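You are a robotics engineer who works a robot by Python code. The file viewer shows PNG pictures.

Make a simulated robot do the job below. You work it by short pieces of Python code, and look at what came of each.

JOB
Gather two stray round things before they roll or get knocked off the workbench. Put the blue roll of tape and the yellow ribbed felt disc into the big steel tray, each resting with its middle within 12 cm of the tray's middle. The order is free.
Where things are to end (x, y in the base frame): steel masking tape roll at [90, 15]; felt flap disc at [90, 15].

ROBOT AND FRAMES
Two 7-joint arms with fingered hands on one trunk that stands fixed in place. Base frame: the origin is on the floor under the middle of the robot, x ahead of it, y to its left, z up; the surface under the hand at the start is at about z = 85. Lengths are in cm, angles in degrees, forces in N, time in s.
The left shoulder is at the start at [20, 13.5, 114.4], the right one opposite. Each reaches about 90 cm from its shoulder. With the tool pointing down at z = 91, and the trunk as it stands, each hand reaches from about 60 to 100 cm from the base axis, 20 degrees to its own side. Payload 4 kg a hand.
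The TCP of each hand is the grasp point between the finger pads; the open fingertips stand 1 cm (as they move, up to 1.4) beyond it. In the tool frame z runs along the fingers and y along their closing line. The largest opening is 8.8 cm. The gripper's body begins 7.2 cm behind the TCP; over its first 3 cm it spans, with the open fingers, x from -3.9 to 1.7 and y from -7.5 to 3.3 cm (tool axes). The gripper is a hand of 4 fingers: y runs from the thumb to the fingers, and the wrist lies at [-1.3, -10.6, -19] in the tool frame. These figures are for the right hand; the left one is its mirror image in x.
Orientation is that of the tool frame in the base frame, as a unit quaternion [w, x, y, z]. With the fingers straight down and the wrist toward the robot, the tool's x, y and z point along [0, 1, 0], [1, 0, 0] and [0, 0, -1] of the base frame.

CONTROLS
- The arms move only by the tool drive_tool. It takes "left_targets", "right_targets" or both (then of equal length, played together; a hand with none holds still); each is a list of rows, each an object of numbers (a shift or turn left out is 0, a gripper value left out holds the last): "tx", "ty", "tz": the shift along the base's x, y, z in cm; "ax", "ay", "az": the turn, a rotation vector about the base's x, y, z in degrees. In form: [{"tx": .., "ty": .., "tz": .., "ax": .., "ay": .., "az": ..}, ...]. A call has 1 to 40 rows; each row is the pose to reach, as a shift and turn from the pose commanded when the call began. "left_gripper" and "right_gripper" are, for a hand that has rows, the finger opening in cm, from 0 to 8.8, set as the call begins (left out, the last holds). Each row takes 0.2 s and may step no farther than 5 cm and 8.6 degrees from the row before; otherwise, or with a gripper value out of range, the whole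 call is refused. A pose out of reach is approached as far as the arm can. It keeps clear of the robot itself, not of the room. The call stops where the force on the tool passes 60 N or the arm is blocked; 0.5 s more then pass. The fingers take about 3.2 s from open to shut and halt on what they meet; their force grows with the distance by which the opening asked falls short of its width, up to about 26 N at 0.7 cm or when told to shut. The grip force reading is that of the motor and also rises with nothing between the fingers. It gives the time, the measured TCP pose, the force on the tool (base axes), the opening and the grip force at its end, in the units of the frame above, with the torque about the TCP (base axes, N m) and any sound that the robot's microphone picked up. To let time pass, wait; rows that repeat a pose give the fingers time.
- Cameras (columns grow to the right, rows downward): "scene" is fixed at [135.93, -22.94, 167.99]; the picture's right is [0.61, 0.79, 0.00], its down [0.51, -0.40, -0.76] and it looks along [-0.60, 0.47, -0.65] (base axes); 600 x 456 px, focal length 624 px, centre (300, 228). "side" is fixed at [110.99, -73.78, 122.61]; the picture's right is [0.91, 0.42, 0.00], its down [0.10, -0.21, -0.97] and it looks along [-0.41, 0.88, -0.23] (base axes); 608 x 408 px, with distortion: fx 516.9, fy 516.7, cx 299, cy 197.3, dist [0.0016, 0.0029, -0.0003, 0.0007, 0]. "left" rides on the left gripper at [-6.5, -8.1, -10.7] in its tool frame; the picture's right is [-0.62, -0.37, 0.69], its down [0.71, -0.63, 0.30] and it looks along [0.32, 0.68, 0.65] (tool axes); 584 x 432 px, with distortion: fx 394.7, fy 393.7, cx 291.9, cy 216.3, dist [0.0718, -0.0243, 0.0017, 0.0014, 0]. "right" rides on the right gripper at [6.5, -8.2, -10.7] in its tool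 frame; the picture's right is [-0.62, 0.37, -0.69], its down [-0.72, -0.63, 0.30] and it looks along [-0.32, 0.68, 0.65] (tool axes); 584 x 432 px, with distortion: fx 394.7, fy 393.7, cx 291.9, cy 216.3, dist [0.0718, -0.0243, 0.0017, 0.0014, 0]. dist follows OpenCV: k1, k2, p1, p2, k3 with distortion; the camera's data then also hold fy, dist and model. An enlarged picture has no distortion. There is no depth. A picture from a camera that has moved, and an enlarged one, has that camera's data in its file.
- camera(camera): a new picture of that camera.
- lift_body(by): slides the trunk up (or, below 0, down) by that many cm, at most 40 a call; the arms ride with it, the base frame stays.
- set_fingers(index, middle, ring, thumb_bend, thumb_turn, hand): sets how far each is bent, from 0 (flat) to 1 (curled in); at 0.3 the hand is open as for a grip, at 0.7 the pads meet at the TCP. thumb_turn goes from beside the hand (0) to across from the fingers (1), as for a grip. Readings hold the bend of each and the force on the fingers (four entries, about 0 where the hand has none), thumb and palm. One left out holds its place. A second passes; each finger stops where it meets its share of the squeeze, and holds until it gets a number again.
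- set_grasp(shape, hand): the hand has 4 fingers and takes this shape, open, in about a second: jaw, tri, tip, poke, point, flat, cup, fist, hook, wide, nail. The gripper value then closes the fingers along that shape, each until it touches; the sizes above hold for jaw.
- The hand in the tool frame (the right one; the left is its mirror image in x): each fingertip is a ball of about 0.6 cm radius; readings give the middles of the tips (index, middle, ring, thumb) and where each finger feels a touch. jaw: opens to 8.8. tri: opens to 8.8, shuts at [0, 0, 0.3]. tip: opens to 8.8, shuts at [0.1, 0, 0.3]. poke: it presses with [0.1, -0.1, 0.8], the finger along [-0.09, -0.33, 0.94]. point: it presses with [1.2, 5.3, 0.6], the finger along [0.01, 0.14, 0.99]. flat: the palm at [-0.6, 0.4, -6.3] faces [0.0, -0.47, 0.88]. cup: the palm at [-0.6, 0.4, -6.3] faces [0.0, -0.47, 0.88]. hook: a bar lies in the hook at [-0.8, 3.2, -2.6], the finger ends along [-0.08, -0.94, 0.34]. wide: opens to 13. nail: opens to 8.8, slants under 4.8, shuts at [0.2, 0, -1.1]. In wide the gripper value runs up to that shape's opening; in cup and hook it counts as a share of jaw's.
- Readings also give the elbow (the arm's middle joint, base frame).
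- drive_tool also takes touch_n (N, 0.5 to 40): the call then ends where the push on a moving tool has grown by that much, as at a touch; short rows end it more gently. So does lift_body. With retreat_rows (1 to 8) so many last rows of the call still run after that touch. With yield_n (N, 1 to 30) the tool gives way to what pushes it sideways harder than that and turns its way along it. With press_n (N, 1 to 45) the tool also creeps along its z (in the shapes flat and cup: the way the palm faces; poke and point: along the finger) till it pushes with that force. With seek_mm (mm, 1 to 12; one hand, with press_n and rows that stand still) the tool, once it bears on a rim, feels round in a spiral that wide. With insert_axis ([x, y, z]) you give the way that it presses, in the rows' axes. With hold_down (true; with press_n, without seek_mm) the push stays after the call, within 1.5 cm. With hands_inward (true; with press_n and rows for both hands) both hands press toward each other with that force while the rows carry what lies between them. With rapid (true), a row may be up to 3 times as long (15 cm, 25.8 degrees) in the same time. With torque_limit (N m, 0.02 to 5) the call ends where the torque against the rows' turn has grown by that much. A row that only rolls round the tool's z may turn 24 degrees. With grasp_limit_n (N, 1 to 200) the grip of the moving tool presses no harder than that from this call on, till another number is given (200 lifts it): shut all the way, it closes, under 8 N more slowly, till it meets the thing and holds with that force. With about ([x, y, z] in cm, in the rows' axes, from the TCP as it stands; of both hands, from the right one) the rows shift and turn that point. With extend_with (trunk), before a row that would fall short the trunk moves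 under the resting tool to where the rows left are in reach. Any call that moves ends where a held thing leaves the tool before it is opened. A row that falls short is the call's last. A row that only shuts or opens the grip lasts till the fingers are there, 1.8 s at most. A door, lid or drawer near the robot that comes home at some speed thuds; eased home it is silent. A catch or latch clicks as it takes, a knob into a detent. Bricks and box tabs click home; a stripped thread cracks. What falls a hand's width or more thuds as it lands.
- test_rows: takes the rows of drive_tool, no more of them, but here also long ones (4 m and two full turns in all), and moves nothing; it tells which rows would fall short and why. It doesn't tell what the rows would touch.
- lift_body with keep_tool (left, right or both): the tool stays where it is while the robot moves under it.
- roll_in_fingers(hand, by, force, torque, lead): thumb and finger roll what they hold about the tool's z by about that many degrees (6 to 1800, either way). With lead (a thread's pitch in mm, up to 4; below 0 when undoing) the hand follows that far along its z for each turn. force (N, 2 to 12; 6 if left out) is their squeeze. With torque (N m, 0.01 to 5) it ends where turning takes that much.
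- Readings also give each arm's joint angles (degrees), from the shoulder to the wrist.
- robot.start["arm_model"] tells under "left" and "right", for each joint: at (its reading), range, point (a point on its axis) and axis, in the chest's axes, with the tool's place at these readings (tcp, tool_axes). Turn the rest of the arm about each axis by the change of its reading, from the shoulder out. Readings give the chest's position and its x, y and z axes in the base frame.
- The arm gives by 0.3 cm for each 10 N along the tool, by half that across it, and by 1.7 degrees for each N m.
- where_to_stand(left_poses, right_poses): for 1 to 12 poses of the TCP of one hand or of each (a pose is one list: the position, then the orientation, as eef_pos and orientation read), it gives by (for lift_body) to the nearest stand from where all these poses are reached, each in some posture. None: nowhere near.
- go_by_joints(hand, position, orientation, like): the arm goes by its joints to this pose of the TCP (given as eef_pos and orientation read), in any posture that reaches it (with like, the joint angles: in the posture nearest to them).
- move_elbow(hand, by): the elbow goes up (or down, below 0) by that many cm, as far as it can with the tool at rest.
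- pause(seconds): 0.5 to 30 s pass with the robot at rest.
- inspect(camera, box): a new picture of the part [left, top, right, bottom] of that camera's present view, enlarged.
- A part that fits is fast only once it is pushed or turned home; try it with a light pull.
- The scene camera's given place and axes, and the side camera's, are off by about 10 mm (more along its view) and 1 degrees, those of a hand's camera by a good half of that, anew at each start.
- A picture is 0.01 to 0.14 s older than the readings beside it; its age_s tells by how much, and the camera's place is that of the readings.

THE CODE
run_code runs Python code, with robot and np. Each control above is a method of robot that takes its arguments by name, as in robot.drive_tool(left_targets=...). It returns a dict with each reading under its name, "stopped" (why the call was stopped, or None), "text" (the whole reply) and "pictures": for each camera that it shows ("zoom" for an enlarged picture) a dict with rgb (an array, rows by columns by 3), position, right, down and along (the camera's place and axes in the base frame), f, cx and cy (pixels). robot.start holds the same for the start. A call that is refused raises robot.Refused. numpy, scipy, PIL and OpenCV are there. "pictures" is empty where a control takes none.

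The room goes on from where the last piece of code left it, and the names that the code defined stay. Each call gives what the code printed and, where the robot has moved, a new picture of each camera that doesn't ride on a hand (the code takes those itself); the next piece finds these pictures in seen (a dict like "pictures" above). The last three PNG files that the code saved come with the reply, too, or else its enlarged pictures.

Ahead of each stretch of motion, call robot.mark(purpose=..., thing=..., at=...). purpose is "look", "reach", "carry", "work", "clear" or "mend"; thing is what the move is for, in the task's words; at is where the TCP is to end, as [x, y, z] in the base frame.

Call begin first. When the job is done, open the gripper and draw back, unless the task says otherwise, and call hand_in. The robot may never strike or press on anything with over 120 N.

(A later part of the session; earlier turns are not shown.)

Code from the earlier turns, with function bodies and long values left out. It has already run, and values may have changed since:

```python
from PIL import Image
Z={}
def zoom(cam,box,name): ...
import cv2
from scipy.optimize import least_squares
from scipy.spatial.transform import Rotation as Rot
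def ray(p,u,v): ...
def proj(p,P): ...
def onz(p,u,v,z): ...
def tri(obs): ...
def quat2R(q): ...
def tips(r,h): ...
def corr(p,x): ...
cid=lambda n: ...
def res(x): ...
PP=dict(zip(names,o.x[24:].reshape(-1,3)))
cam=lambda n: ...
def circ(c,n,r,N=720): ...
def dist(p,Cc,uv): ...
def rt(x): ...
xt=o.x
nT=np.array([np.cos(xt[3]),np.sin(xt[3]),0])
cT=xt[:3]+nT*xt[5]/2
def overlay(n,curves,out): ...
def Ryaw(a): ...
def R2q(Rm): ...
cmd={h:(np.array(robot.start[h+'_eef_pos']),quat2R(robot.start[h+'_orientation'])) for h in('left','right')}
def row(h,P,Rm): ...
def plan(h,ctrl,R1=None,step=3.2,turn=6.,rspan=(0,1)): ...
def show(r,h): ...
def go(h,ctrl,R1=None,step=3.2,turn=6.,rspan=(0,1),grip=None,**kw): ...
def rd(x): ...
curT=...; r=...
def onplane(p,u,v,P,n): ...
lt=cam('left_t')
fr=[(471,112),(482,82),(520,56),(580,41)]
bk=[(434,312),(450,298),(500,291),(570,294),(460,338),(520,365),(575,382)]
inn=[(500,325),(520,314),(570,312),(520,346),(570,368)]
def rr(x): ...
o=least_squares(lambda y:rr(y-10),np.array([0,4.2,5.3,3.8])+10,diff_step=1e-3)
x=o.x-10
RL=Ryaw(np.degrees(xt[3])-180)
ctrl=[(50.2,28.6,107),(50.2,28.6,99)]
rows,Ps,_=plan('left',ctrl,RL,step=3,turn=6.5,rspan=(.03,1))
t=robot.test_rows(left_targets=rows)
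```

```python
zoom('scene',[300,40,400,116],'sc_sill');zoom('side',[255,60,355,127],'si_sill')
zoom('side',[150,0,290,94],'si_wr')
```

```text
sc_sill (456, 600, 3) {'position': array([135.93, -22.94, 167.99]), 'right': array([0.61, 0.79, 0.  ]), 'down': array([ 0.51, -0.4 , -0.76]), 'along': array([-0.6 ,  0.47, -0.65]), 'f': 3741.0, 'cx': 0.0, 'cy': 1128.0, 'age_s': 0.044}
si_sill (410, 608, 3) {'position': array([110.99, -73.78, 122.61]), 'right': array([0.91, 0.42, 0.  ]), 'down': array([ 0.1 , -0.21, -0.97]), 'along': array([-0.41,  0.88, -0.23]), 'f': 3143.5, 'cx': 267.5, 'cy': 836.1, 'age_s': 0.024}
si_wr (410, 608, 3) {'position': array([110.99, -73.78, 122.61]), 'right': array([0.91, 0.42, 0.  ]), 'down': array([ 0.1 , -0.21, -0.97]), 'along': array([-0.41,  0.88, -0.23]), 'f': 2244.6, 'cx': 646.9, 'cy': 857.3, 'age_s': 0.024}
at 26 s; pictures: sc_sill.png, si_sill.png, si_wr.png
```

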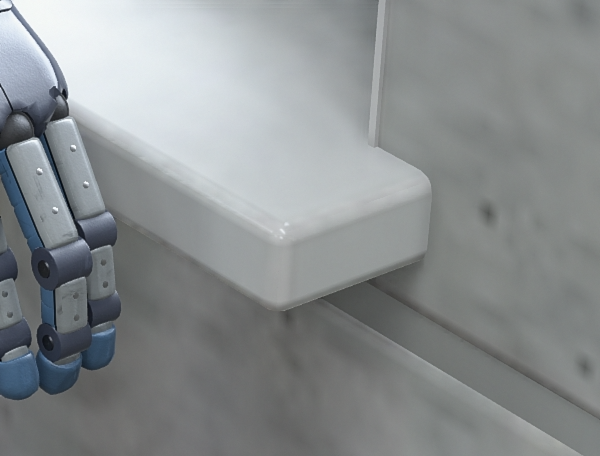

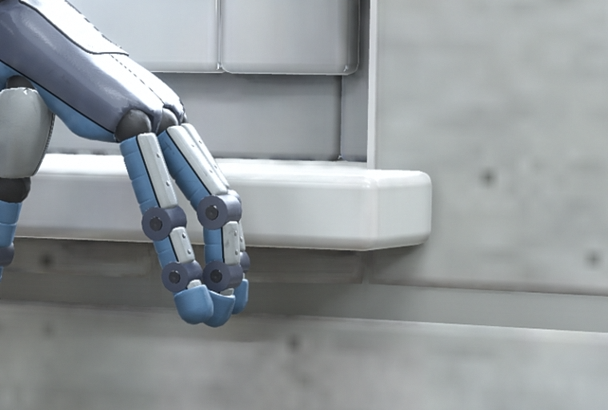

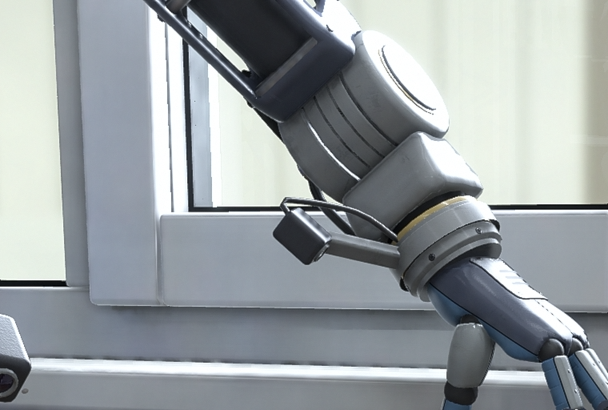

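```python
s1=tri([(cam('sc_sill'),283,236),(cam('si_sill'),372,179)]);s2=tri([(cam('sc_sill'),282,309),(cam('si_sill'),370,250)]);print(s1,s2)
wr=[]
for P,rw in zip(Ps,rows):
    Rm=Rot.from_rotvec(np.radians([rw['ax'],rw['ay'],rw['az']])).as_matrix()@cmd['left'][1]; wr.append(P+Rm@[1.3,-10.6,-19])
print(np.array(wr))
if min(s1[0][1],s2[0][1])>45.7:
    robot.mark(purpose='reach',thing='blue roll of tape',at=[50.2,28.6,94.9])
    r=go('left',ctrl,RL,step=3,turn=6.5,rspan=(.03,1))
    Z['left1']=robot.camera(camera='left')['pictures']['left']
    overlay('left1',curT,'left1.png')
    zoom('scene',[180,130,320,250],'sc_t3');zoom('side',[185,150,315,250],'si_t3')
    overlay('sc_t3',curT,'sc_t3.png');overlay('si_t3',curT,'si_t3.png')
```

```text
(array([ 59.67,  45.18, 117.9 ]), [np.float64(0.05042755387568486), np.float64(0.050427553875706334)]) (array([ 59.37,  45.67, 115.15]), [np.float64(0.023367245679297786), np.float64(0.023367245679325143)])
[[ 39.64  40.17 131.92]
 [ 39.73  39.84 131.33]
 [ 39.94  39.35 130.39]
 [ 40.29  38.82 129.2 ]
 [ 40.74  38.34 127.9 ]
 [ 41.3   37.92 126.47]
 [ 41.95  37.6  124.9 ]
 [ 42.7   37.42 123.19]
 [ 43.53  37.43 121.35]
 [ 44.3   37.62 119.69]
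 [ 44.84  37.85 118.57]
 [ 45.11  37.99 118.  ]]
at 26 s; pictures: none, as the robot has not moved
```

```python
RL2=Rot.from_euler('x',8,degrees=True).as_matrix()@RL
ctrl=[(50.15,28.4,107),(50.15,28.4,99)]
rows,Ps,_=plan('left',ctrl,RL2,step=3,turn=6.5,rspan=(.03,1))
t=robot.test_rows(left_targets=rows+[row('left',P,RL2) for P in[(50.15,28.4,94.9),(52,27,107),(86,18.5,108),(86,18.5,95)]])['text'];print(t)
if t.startswith('every'):
    robot.mark(purpose='reach',thing='blue roll of tape',at=[50.15,28.4,94.9])
    r=go('left',ctrl,RL2,step=3,turn=6.5,rspan=(.03,1))
    Z['left1']=robot.camera(camera='left')['pictures']['left']
    overlay('left1',curT,'left1.png')
    zoom('scene',[180,130,320,250],'sc_t3');zoom('side',[185,150,315,250],'si_t3')
    overlay('sc_t3',curT,'sc_t3.png');overlay('si_t3',curT,'si_t3.png')
```

```text
every row is in reach
left fingertips at the last pose, as now bent (base frame): [[88.3, 14.3, 94.2], [89.5, 15.0, 94.2], [90.6, 15.8, 94.6], [82.9, 22.5, 95.5]]
stopped None t 29.3
  eef_pos [49.97, 28.3, 99.09]
  orientation [-0.068, 0.95, 0.303, 0.021]
  contact_force [0.4, -0.3, 0.7]
  moment [-0.02, -0.01, -0.01]
  opening 8.77
  gripper_force 0.0
  finger forces [0.0, 0.0, 0.0, 0.0, 0.1, 0.1]
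  fingertips [[-0.53, 4.86, 0.17], [0.93, 4.87, 0.3], [2.3, 5.08, -0.01], [0.03, -5.03, 0.07]]
  joint angles [48.1, 20.5, 8.2, 135.0, 53.3, 35.5, -143.7]
  elbow [31.26, 24.93, 147.1]
  tips base [[52.35, 24.1, 98.31], [53.55, 24.95, 98.3], [54.79, 25.52, 98.69], [47.08, 32.39, 99.61]] chest [20.16, -0.07, 114.37]
sc_t3 (456, 600, 3) {'position': array([135.93, -22.94, 167.99]), 'right': array([0.61, 0.79, 0.  ]), 'down': array([ 0.51, -0.4 , -0.76]), 'along': array([-0.6 ,  0.47, -0.65]), 'f': 2369.3, 'cx': 490.0, 'cy': 372.4, 'age_s': 0.051}
si_t3 (410, 608, 3) {'position': array([110.99, -73.78, 122.61]), 'right': array([0.91, 0.42, 0.  ]), 'down': array([ 0.1 , -0.21, -0.97]), 'along': array([-0.41,  0.88, -0.23]), 'f': 2116.0, 'cx': 504.5, 'cy': 193.6, 'age_s': 0.031}
at 29 s; pictures: scene, side, left1.png, sc_t3.png, si_t3.png
```

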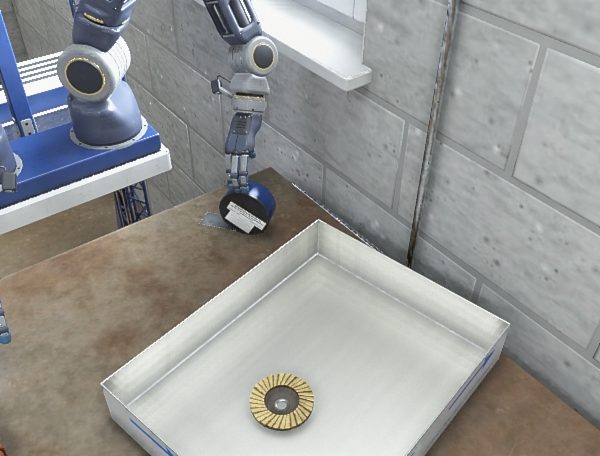

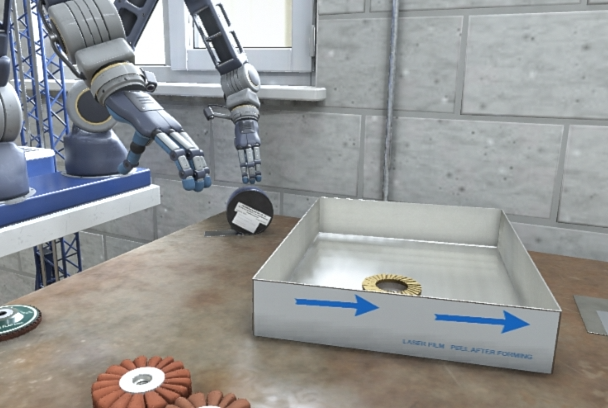

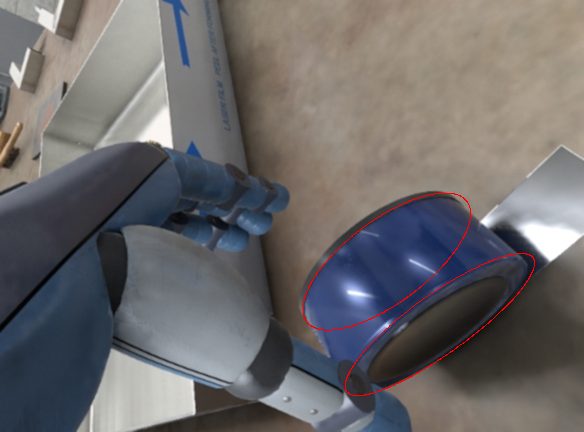

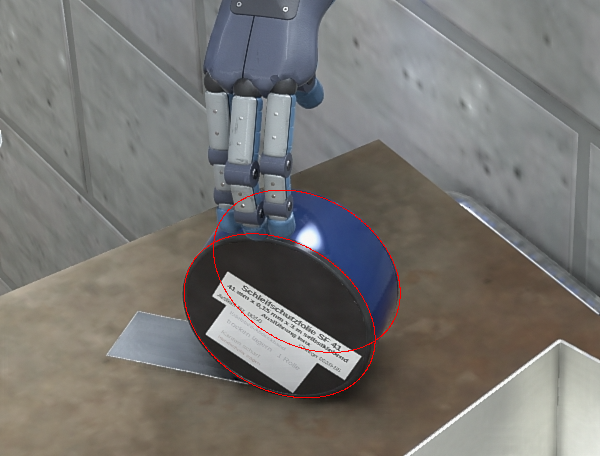

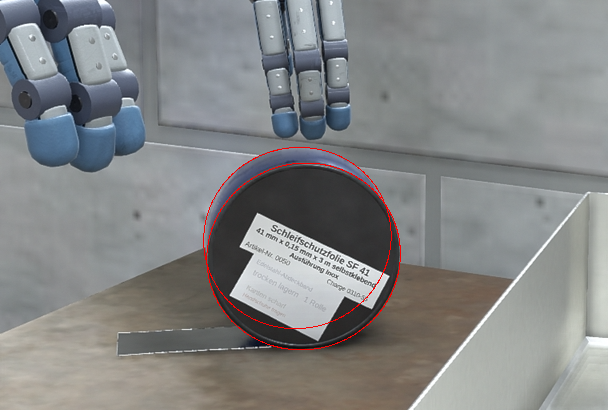

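```python
r=go('left',[(50.38,28.5,94.7)],step=1.2,grip=6.8)
if r['stopped'] is None and max(r['left_finger forces'])<.5:
    r=robot.drive_tool(left_targets=[{'tz':0}],left_gripper=2.5,grasp_limit_n=14);show(r,'left')
Z['left2']=robot.camera(camera='left')['pictures']['left']
overlay('left2',curT,'left2.png')
zoom('scene',[180,130,320,250],'sc_t4');zoom('side',[185,150,315,250],'si_t4')
overlay('sc_t4',curT,'sc_t4.png');overlay('si_t4',curT,'si_t4.png')
```

```text
stopped None t 30.9
  eef_pos [50.33, 28.44, 94.76]
  orientation [-0.068, 0.95, 0.303, 0.021]
  contact_force [-0.1, 0.3, -0.3]
  moment [0.02, 0.0, 0.03]
  opening 6.9
  gripper_force 0.0
  finger forces [0.0, 0.1, 0.1, 0.1, 0.0, 0.1]
  fingertips [[-0.46, 3.93, 0.42], [0.9, 3.98, 0.29], [2.26, 4.04, 0.06], [0.0, -4.11, 0.25]]
  joint angles [50.5, 28.4, 11.2, 135.1, 60.4, 29.5, -153.3]
  elbow [33.54, 28.52, 144.27]
  tips base [[52.23, 25.06, 93.85], [53.37, 25.79, 94.08], [54.51, 26.48, 94.41], [47.95, 31.79, 94.99]] chest [20.17, -0.06, 114.36]
stopped None t 32.2
  eef_pos [50.33, 28.43, 94.75]
  orientation [-0.067, 0.95, 0.304, 0.02]
  contact_force [-0.6, 0.4, 0.5]
  moment [0.0, 0.02, 0.0]
  opening 4.18
  gripper_force 13.9
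  finger forces [7.5, 4.2, 1.9, 0.1, 13.2, 0.0]
  fingertips [[-0.53, 2.75, 0.32], [0.86, 2.69, 0.31], [2.29, 2.61, 0.01], [-0.14, -2.8, 0.32]]
  joint angles [50.5, 28.4, 11.2, 135.1, 60.4, 29.5, -153.3]
  elbow [33.54, 28.52, 144.27]
  tips base [[51.49, 25.95, 94.07], [52.59, 26.8, 94.2], [53.71, 27.64, 94.62], [48.59, 30.65, 94.74]] chest [20.17, -0.06, 114.36]
  >> left_touch: [[-0.61, 2.39, 0.41], [0.84, 2.32, 0.38], [2.32, 2.08, 0.09], [-0.07, -2.35, 0.2]]
sc_t4 (456, 600, 3) {'position': array([135.93, -22.94, 167.99]), 'right': array([0.61, 0.79, 0.  ]), 'down': array([ 0.51, -0.4 , -0.76]), 'along': array([-0.6 ,  0.47, -0.65]), 'f': 2369.3, 'cx': 490.0, 'cy': 372.4, 'age_s': 0.044}
si_t4 (410, 608, 3) {'position': array([110.99, -73.78, 122.61]), 'right': array([0.91, 0.42, 0.  ]), 'down': array([ 0.1 , -0.21, -0.97]), 'along': array([-0.41,  0.88, -0.23]), 'f': 2116.0, 'cx': 504.5, 'cy': 193.6, 'age_s': 0.023}
at 32 s; pictures: scene, side, left2.png, sc_t4.png, si_t4.png
```

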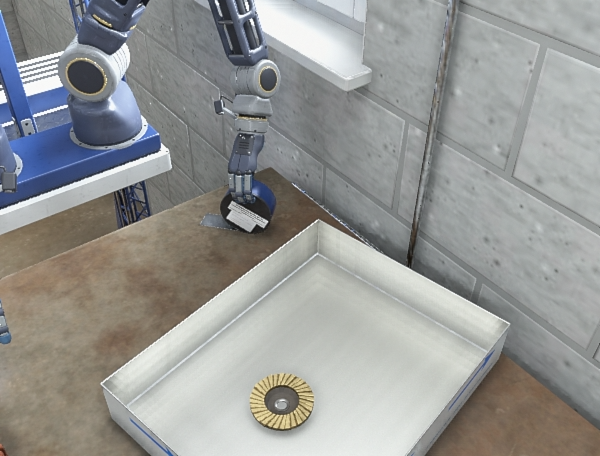

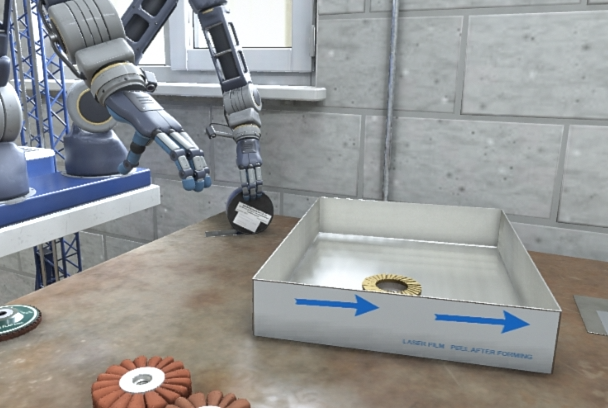

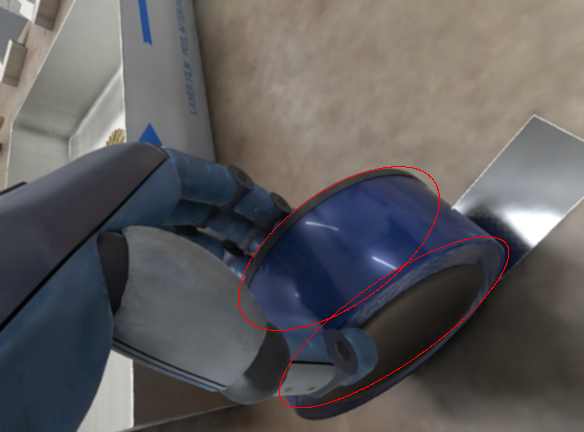

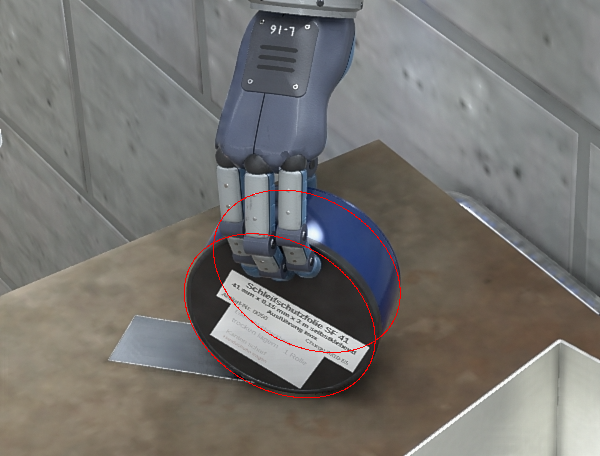

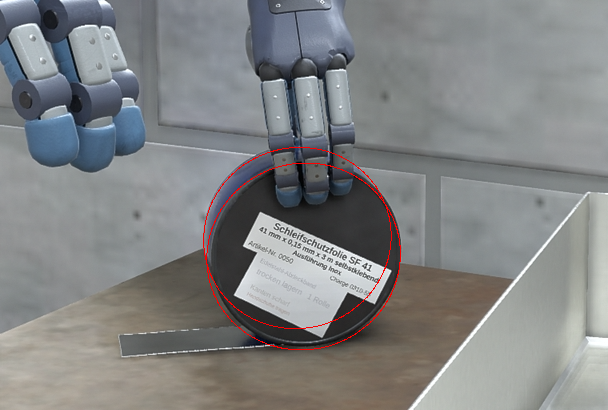

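```python
ctrl=[(51,27.6,108),(68,23.5,108.3),(87,19,108),(87,19,97.3)]
rows,Ps,_=plan('left',ctrl,RL2,step=3)
t=robot.test_rows(left_targets=rows)['text'];print(len(rows),t);print(Ps)
if t.startswith('every'):
    robot.mark(purpose='carry',thing='blue roll of tape',at=[87,19,95.1])
    r=go('left',ctrl,RL2,step=3)
    Z['left3']=robot.camera(camera='left')['pictures']['left'];Image.fromarray(Z['left3']['rgb']).save('left3.png')
    u,v=proj(cam('sc'),[85,17.5,92])[0];zoom('scene',[int(u-66),int(v-50),int(u+66),int(v+50)],'sc_t5')
    u,v=proj(cam('si'),[85,17.5,93])[0];zoom('side',[int(u-60),int(v-40),int(u+60),int(v+40)],'si_t5')
```

```text
21 every row is in reach
left fingertips at the last pose, as now bent (base frame): [[88.0, 16.5, 96.7], [89.1, 17.3, 96.8], [90.2, 18.2, 97.2], [85.1, 21.2, 97.3]]
[[ 50.43  28.44  95.53]
 [ 50.58  28.31  97.18]
 [ 50.97  28.08  99.63]
 [ 51.78  27.73 102.4 ]
 [ 53.12  27.26 104.93]
 [ 55.15  26.66 106.9 ]
 [ 57.76  25.98 107.96]
 [ 60.57  25.29 108.17]
 [ 63.4   24.61 108.2 ]
 [ 66.23  23.93 108.22]
 [ 69.06  23.26 108.22]
 [ 71.89  22.58 108.21]
 [ 74.72  21.91 108.19]
 [ 77.55  21.24 108.15]
 [ 80.36  20.57 107.82]
 [ 82.98  19.95 106.75]
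 [ 85.07  19.46 104.81]
 [ 86.34  19.16 102.22]
 [ 86.85  19.03  99.79]
 [ 86.99  19.    98.13]
 [ 87.    19.    97.3 ]]
stopped None t 36.9
  eef_pos [86.87, 19.0, 97.38]
  orientation [-0.067, 0.95, 0.304, 0.02]
  contact_force [0.1, -0.7, -2.0]
  moment [0.03, 0.0, 0.0]
  opening 4.08
  gripper_force 14.3
  finger forces [7.9, 4.0, 1.7, 0.1, 13.7, 0.0]
  fingertips [[-0.6, 2.74, 0.33], [0.86, 2.69, 0.31], [2.34, 2.56, 0.1], [-0.14, -2.8, 0.32]]
  joint angles [14.5, 59.4, 7.2, 59.2, 26.9, 47.9, -83.6]
  elbow [51.95, 21.19, 129.61]
  tips base [[87.97, 16.49, 96.69], [89.13, 17.37, 96.83], [90.26, 18.3, 97.17], [85.13, 21.22, 97.37]] chest [20.21, -0.07, 114.36]
  >> left_touch: [[-0.55, 2.36, 0.31], [0.86, 2.26, 0.46], [2.37, 2.19, 0.12], [-0.15, -2.35, 0.19]]
sc_t5 (456, 600, 3) {'position': array([135.93, -22.94, 167.99]), 'right': array([0.61, 0.79, 0.  ]), 'down': array([ 0.51, -0.4 , -0.76]), 'along': array([-0.6 ,  0.47, -0.65]), 'f': 2834.1, 'cx': 259.1, 'cy': -244.7, 'age_s': 0.031}
si_t5 (410, 608, 3) {'position': array([110.99, -73.78, 122.61]), 'right': array([0.91, 0.42, 0.  ]), 'down': array([ 0.1 , -0.21, -0.97]), 'along': array([-0.41,  0.88, -0.23]), 'f': 2620.0, 'cx': -106.4, 'cy': 23.7, 'age_s': 0.044}
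at 37 s; pictures: scene, side, left3.png, sc_t5.png, si_t5.png
```

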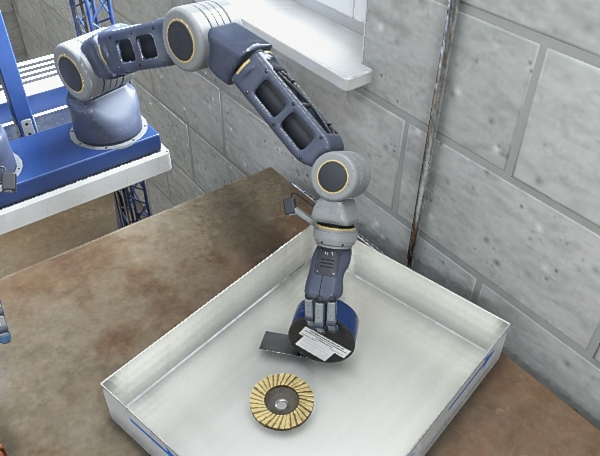

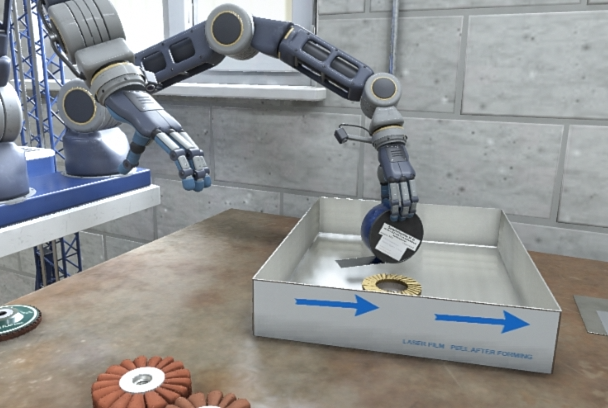

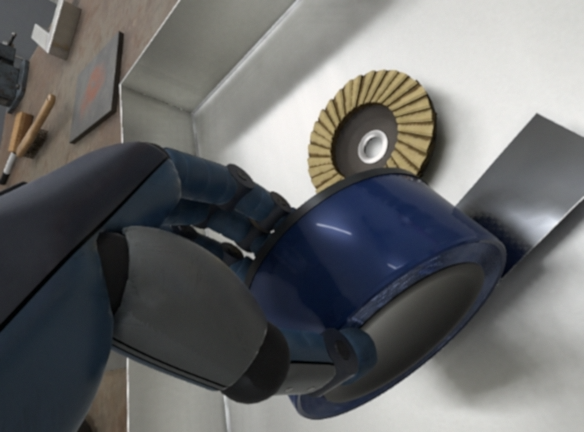

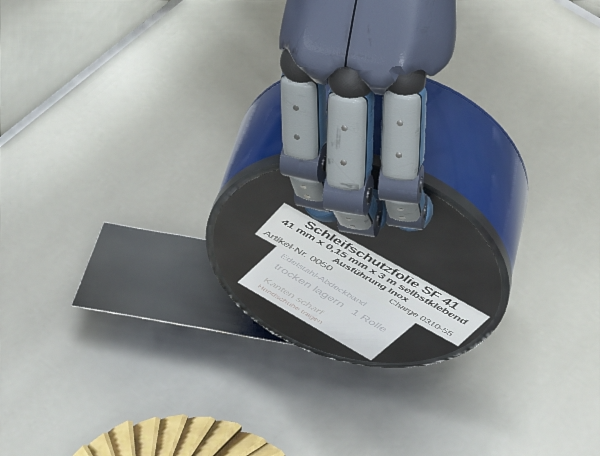

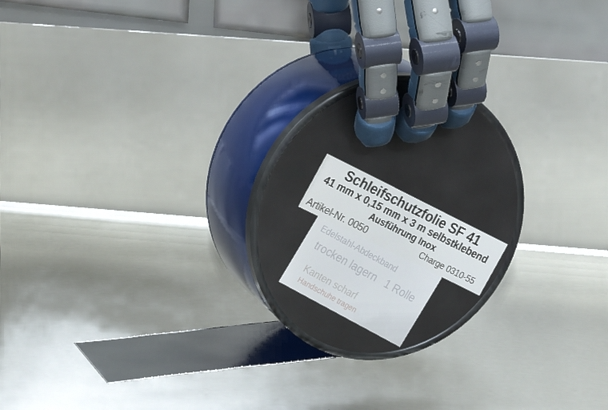

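```python
keys=['l0','l1','l2','l3','l4','l5','t1','t2']
M=np.array([PP[k] for k in keys])-cT
uv_sc=np.array([(283,204),(490,316),(371,360),(237,281),(458,347),(254,233),(72,306),(104,223)])
uv_si=np.array([(327,154),(507,244),(401,347),(278,281),(479,295),(297,203),(108,382),(75,343)])
def rp(x):
    Q=x[:3]+Rot.from_rotvec(np.radians(x[3:])).apply(M)
    return np.r_[(proj(cam('sc_t5'),Q)-uv_sc).ravel(),(proj(cam('si_t5'),Q)-uv_si).ravel()]
o=least_squares(rp,[87,19,93,0,0,0]);xp=o.x;print(xp,o.fun)
Rr=Rot.from_rotvec(np.radians(xp[3:]));aT=np.array([nT[1],-nT[0],0])
print('axis',Rr.apply(nT),'along',Rr.apply(aT),'up',Rr.apply([0,0,1]),'tail',xp[:3]+Rr.apply(M[-2:]))
print('lean',xp[3:]@aT,'roll',xp[3:]@nT)
```

```text
[86.57 19.2  92.92 -0.43 -0.81  4.38] [ 0.06 -1.34  1.07  1.38  0.86 -0.03  0.75  0.75  0.58 -0.36  0.88 -0.07
 -2.    0.61 -0.63 -0.77 -1.49 -0.25  2.99 -1.16 -1.22 -0.67 -2.09  2.42
  2.12 -1.11  1.5   0.74 -1.09  0.15 -2.47  0.06]
axis [-0.64  0.77 -0.01] along [0.77 0.64 0.01] up [-0.01  0.01  1.  ] tail [[79.91 10.85 87.62]
 [77.32 14.14 87.56]]
lean -0.8253173825566191 roll -0.41229149012436705
at 37 s; pictures: none, as the robot has not moved
```

```python
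r=go('left',[(87,19,94.8)],step=.25,touch_n=2.5)
u,v=proj(cam('sc'),[85,17.5,90])[0];boxS=[int(u-66),int(v-50),int(u+66),int(v+50)];zoom('scene',boxS,'sc_t6')
u,v=proj(cam('si'),[85,17.5,91])[0];boxI=[int(u-60),int(v-40),int(u+60),int(v+40)];zoom('side',boxI,'si_t6')
```

```text
stopped stopped in row 13 (left hand): the force on the tool changed by as much as was asked; the commanded pose now lies on the row's line, as far along as the tool got t 40.0
  eef_pos [86.96, 18.98, 95.27]
  orientation [-0.067, 0.95, 0.304, 0.02]
  contact_force [1.0, 0.0, -1.2]
  moment [-0.01, 0.03, 0.0]
  opening 4.12
  gripper_force 13.7
  finger forces [7.5, 4.5, 2.1, 0.1, 14.1, 0.2]
  fingertips [[-0.52, 2.75, 0.24], [0.89, 2.58, 0.35], [2.4, 2.49, 0.05], [-0.14, -2.8, 0.32]]
  joint angles [14.7, 61.4, 7.7, 59.2, 27.0, 46.2, -84.6]
  elbow [52.23, 21.6, 128.24]
  tips base [[88.13, 16.5, 94.67], [89.18, 17.46, 94.7], [90.36, 18.36, 95.12], [85.22, 21.2, 95.26]] chest [20.21, -0.07, 114.36]
  >> left_touch: [[-0.48, 2.48, 0.42], [0.85, 2.13, 0.4], [2.27, 2.1, 0.12], [-0.08, -2.45, 0.2]]
sc_t6 (456, 600, 3) {'position': array([135.93, -22.94, 167.99]), 'right': array([0.61, 0.79, 0.  ]), 'down': array([ 0.51, -0.4 , -0.76]), 'along': array([-0.6 ,  0.47, -0.65]), 'f': 2834.1, 'cx': 259.1, 'cy': -281.1, 'age_s': 0.026}
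si_t6 (410, 608, 3) {'position': array([110.99, -73.78, 122.61]), 'right': array([0.91, 0.42, 0.  ]), 'down': array([ 0.1 , -0.21, -0.97]), 'along': array([-0.41,  0.88, -0.23]), 'f': 2620.0, 'cx': -101.4, 'cy': -27.1, 'age_s': 0.039}
at 40 s; pictures: scene, side, sc_t6.png, si_t6.png
```

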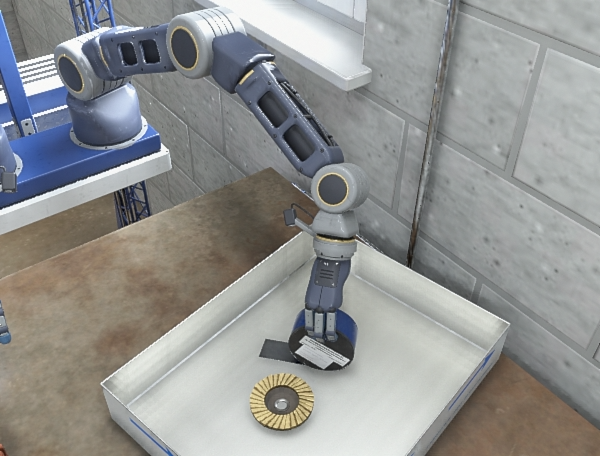

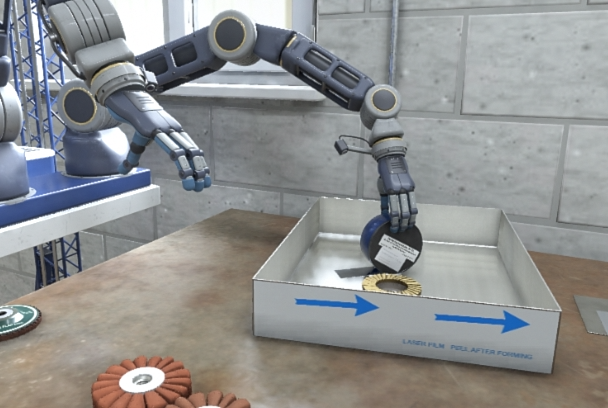

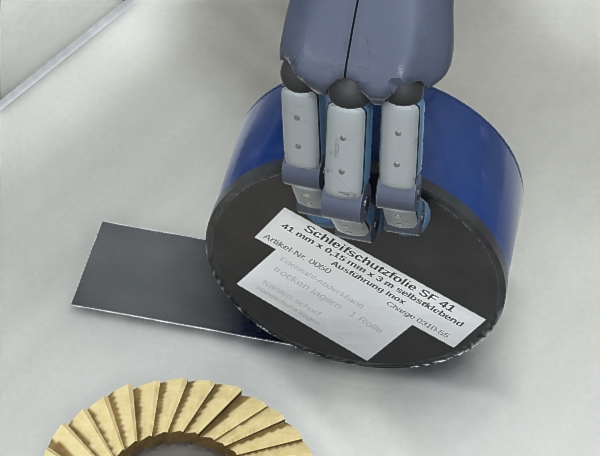

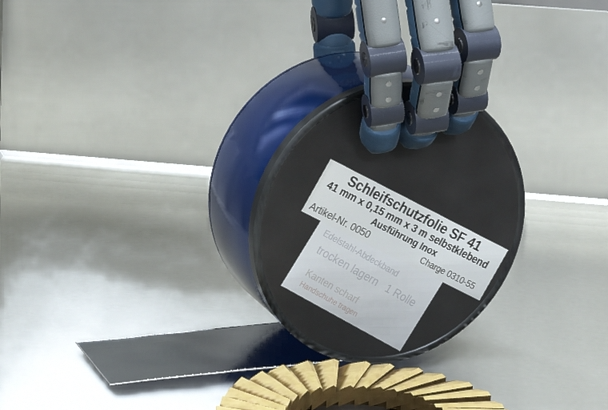

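```python
robot.mark(purpose='clear',thing='blue roll of tape',at=[70,24,112])
r=robot.drive_tool(left_targets=[{'tz':0}],left_gripper=7.8);show(r,'left')
zoom('scene',boxS,'sc_t7');zoom('side',boxI,'si_t7')
```

```text
stopped None t 41.1
  eef_pos [86.86, 19.0, 95.15]
  orientation [-0.068, 0.95, 0.302, 0.022]
  contact_force [0.8, -0.9, -0.1]
  moment [-0.03, -0.02, 0.0]
  opening 7.89
  gripper_force 0.1
  finger forces [0.1, 0.0, 0.1, 0.0, 0.0, 0.1]
  fingertips [[-0.48, 4.45, 0.41], [0.92, 4.58, 0.27], [2.37, 4.5, -0.01], [-0.02, -4.57, 0.31]]
  joint angles [14.6, 61.4, 7.7, 59.3, 27.0, 46.0, -84.6]
  elbow [52.37, 21.46, 128.48]
  tips base [[89.04, 15.19, 94.19], [90.26, 15.86, 94.43], [91.39, 16.72, 94.83], [84.2, 22.73, 95.37]] chest [20.21, -0.07, 114.36]
sc_t7 (456, 600, 3) {'position': array([135.93, -22.94, 167.99]), 'right': array([0.61, 0.79, 0.  ]), 'down': array([ 0.51, -0.4 , -0.76]), 'along': array([-0.6 ,  0.47, -0.65]), 'f': 2834.1, 'cx': 259.1, 'cy': -281.1, 'age_s': 0.036}
si_t7 (410, 608, 3) {'position': array([110.99, -73.78, 122.61]), 'right': array([0.91, 0.42, 0.  ]), 'down': array([ 0.1 , -0.21, -0.97]), 'along': array([-0.41,  0.88, -0.23]), 'f': 2620.0, 'cx': -101.4, 'cy': -27.1, 'age_s': 0.049}
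at 41 s; pictures: scene, side, sc_t7.png, si_t7.png
```

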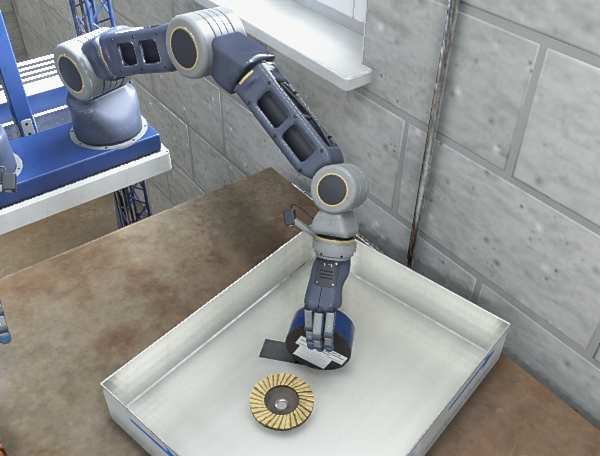

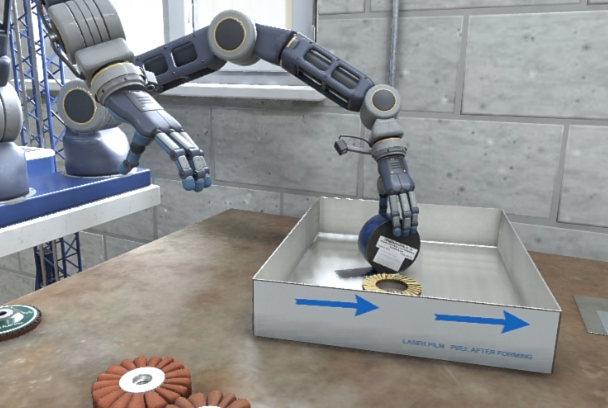

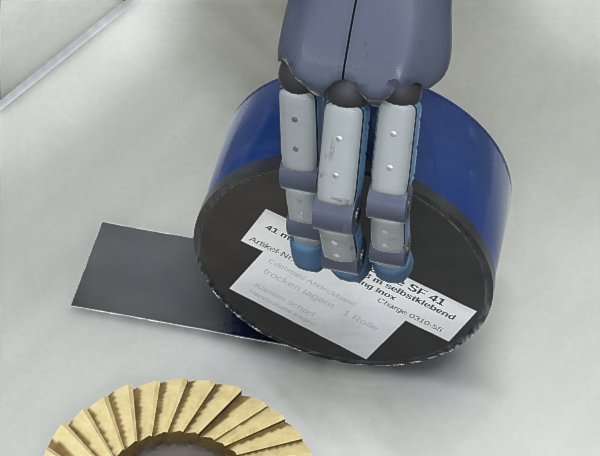

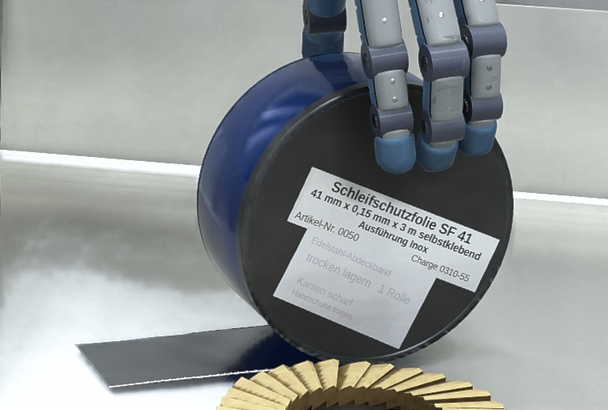

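```python
ctrl=[(87,19,107),(70,24,112)]
rows,Ps,_=plan('left',ctrl,RL2,step=3.5)
t=robot.test_rows(left_targets=rows)['text'];print(len(rows),t)
if t.startswith('every'):
    r=go('left',ctrl,RL2,step=3.5,grip=8.8)
zoom('scene',boxS,'sc_t8');zoom('side',boxI,'si_t8');zoom('scene',[232,362,332,438],'sc_d9')
```

```text
11 every row is in reach
left fingertips at the last pose, as now bent (base frame): [[72.1, 20.1, 110.9], [73.2, 20.9, 111.1], [74.5, 21.7, 111.5], [67.2, 27.7, 112.0]]
stopped None t 43.8
  eef_pos [69.81, 23.99, 111.95]
  orientation [-0.068, 0.95, 0.304, 0.022]
  contact_force [-0.1, 0.1, -0.2]
  moment [-0.01, 0.01, -0.01]
  opening 8.76
  gripper_force 0.0
  finger forces [0.0, 0.0, 0.0, 0.1, 0.0, 0.0]
  fingertips [[-0.43, 4.84, 0.15], [0.85, 4.99, 0.34], [2.48, 5.04, 0.03], [0.07, -5.0, 0.06]]
  joint angles [29.7, 25.1, 11.7, 96.5, 30.7, 50.0, -94.0]
  elbow [36.6, 22.16, 145.06]
  tips base [[72.27, 19.86, 111.21], [73.4, 20.51, 111.11], [74.76, 21.36, 111.54], [66.96, 28.07, 112.48]] chest [20.18, -0.07, 114.36]
sc_t8 (456, 600, 3) {'position': array([135.93, -22.94, 167.99]), 'right': array([0.61, 0.79, 0.  ]), 'down': array([ 0.51, -0.4 , -0.76]), 'along': array([-0.6 ,  0.47, -0.65]), 'f': 2834.1, 'cx': 259.1, 'cy': -281.1, 'age_s': 0.046}
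si_t8 (410, 608, 3) {'position': array([110.99, -73.78, 122.61]), 'right': array([0.91, 0.42, 0.  ]), 'down': array([ 0.1 , -0.21, -0.97]), 'along': array([-0.41,  0.88, -0.23]), 'f': 2620.0, 'cx': -101.4, 'cy': -27.1, 'age_s': 0.026}
sc_d9 (456, 600, 3) {'position': array([135.93, -22.94, 167.99]), 'right': array([0.61, 0.79, 0.  ]), 'down': array([ 0.51, -0.4 , -0.76]), 'along': array([-0.6 ,  0.47, -0.65]), 'f': 3741.0, 'cx': 408.0, 'cy': -804.0, 'age_s': 0.046}
at 44 s; pictures: scene, side, sc_t8.png, si_t8.png, sc_d9.png
```

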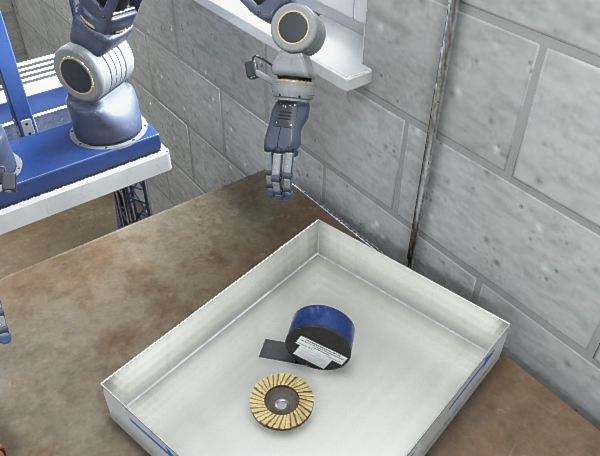

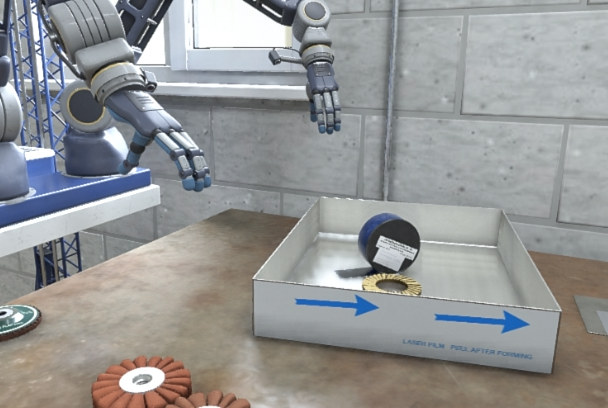

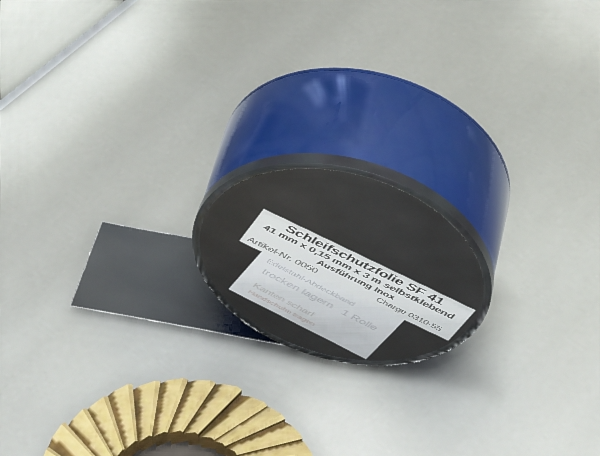

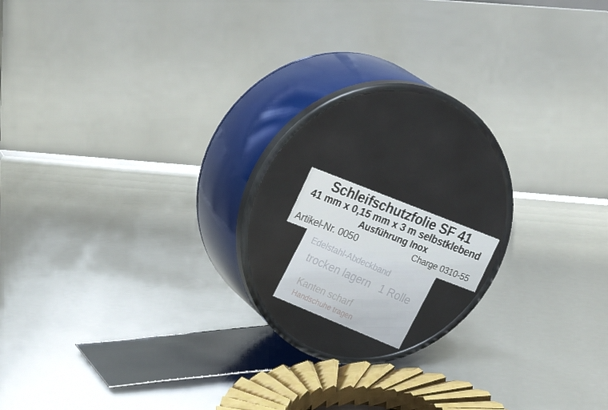

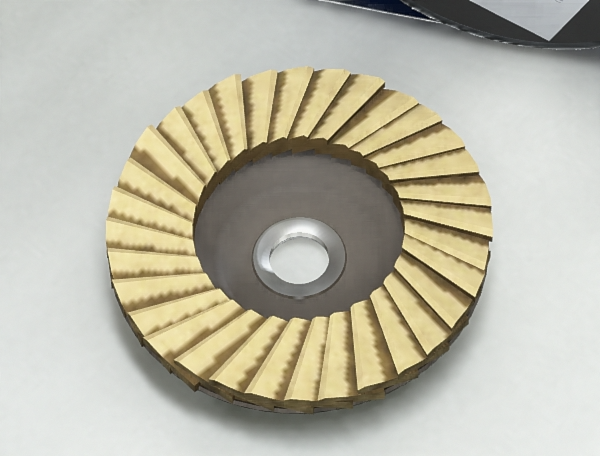

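```python
uv_sc=np.array([(265,209),(476,310),(366,358),(229,287),(447,341),(239,241),(71,305),(102,222)])
uv_si=np.array([(312,167),(499,239),(400,349),(273,296),(476,291),(287,220),(110,386),(77,345)])
def rp(x):
    Q=x[:3]+Rot.from_rotvec(np.radians(x[3:])).apply(M)
    return np.r_[(proj(cam('sc_t8'),Q)-uv_sc).ravel(),(proj(cam('si_t8'),Q)-uv_si).ravel()]
x=least_squares(rp,[87,19,91,0,0,0]).x;d=onz(cam('sc_d9'),299,228,87.1)
print('roll',x,np.hypot(x[0]-90,x[1]-15));print('disc',d,np.hypot(d[0]-90,d[1]-15))
g=lambda n:cv2.cvtColor(Z[n]['rgb'],cv2.COLOR_RGB2GRAY)[185:350,190:520].astype(np.float32)
print('roll shift px since release',cv2.phaseCorrelate(g('si_t7'),g('si_t8')))
```

```text
roll [86.36 18.83 91.03  3.86 -1.34  3.81] 5.286128316025266
disc [89.88  8.36 87.1 ] 6.639243931152278
roll shift px since release ((-0.08600291189762288, 0.024139364856580414), 0.9686001538641659)
at 44 s; pictures: none, as the robot has not moved
```

Request:
hand_in()

```text
Handed in.
```

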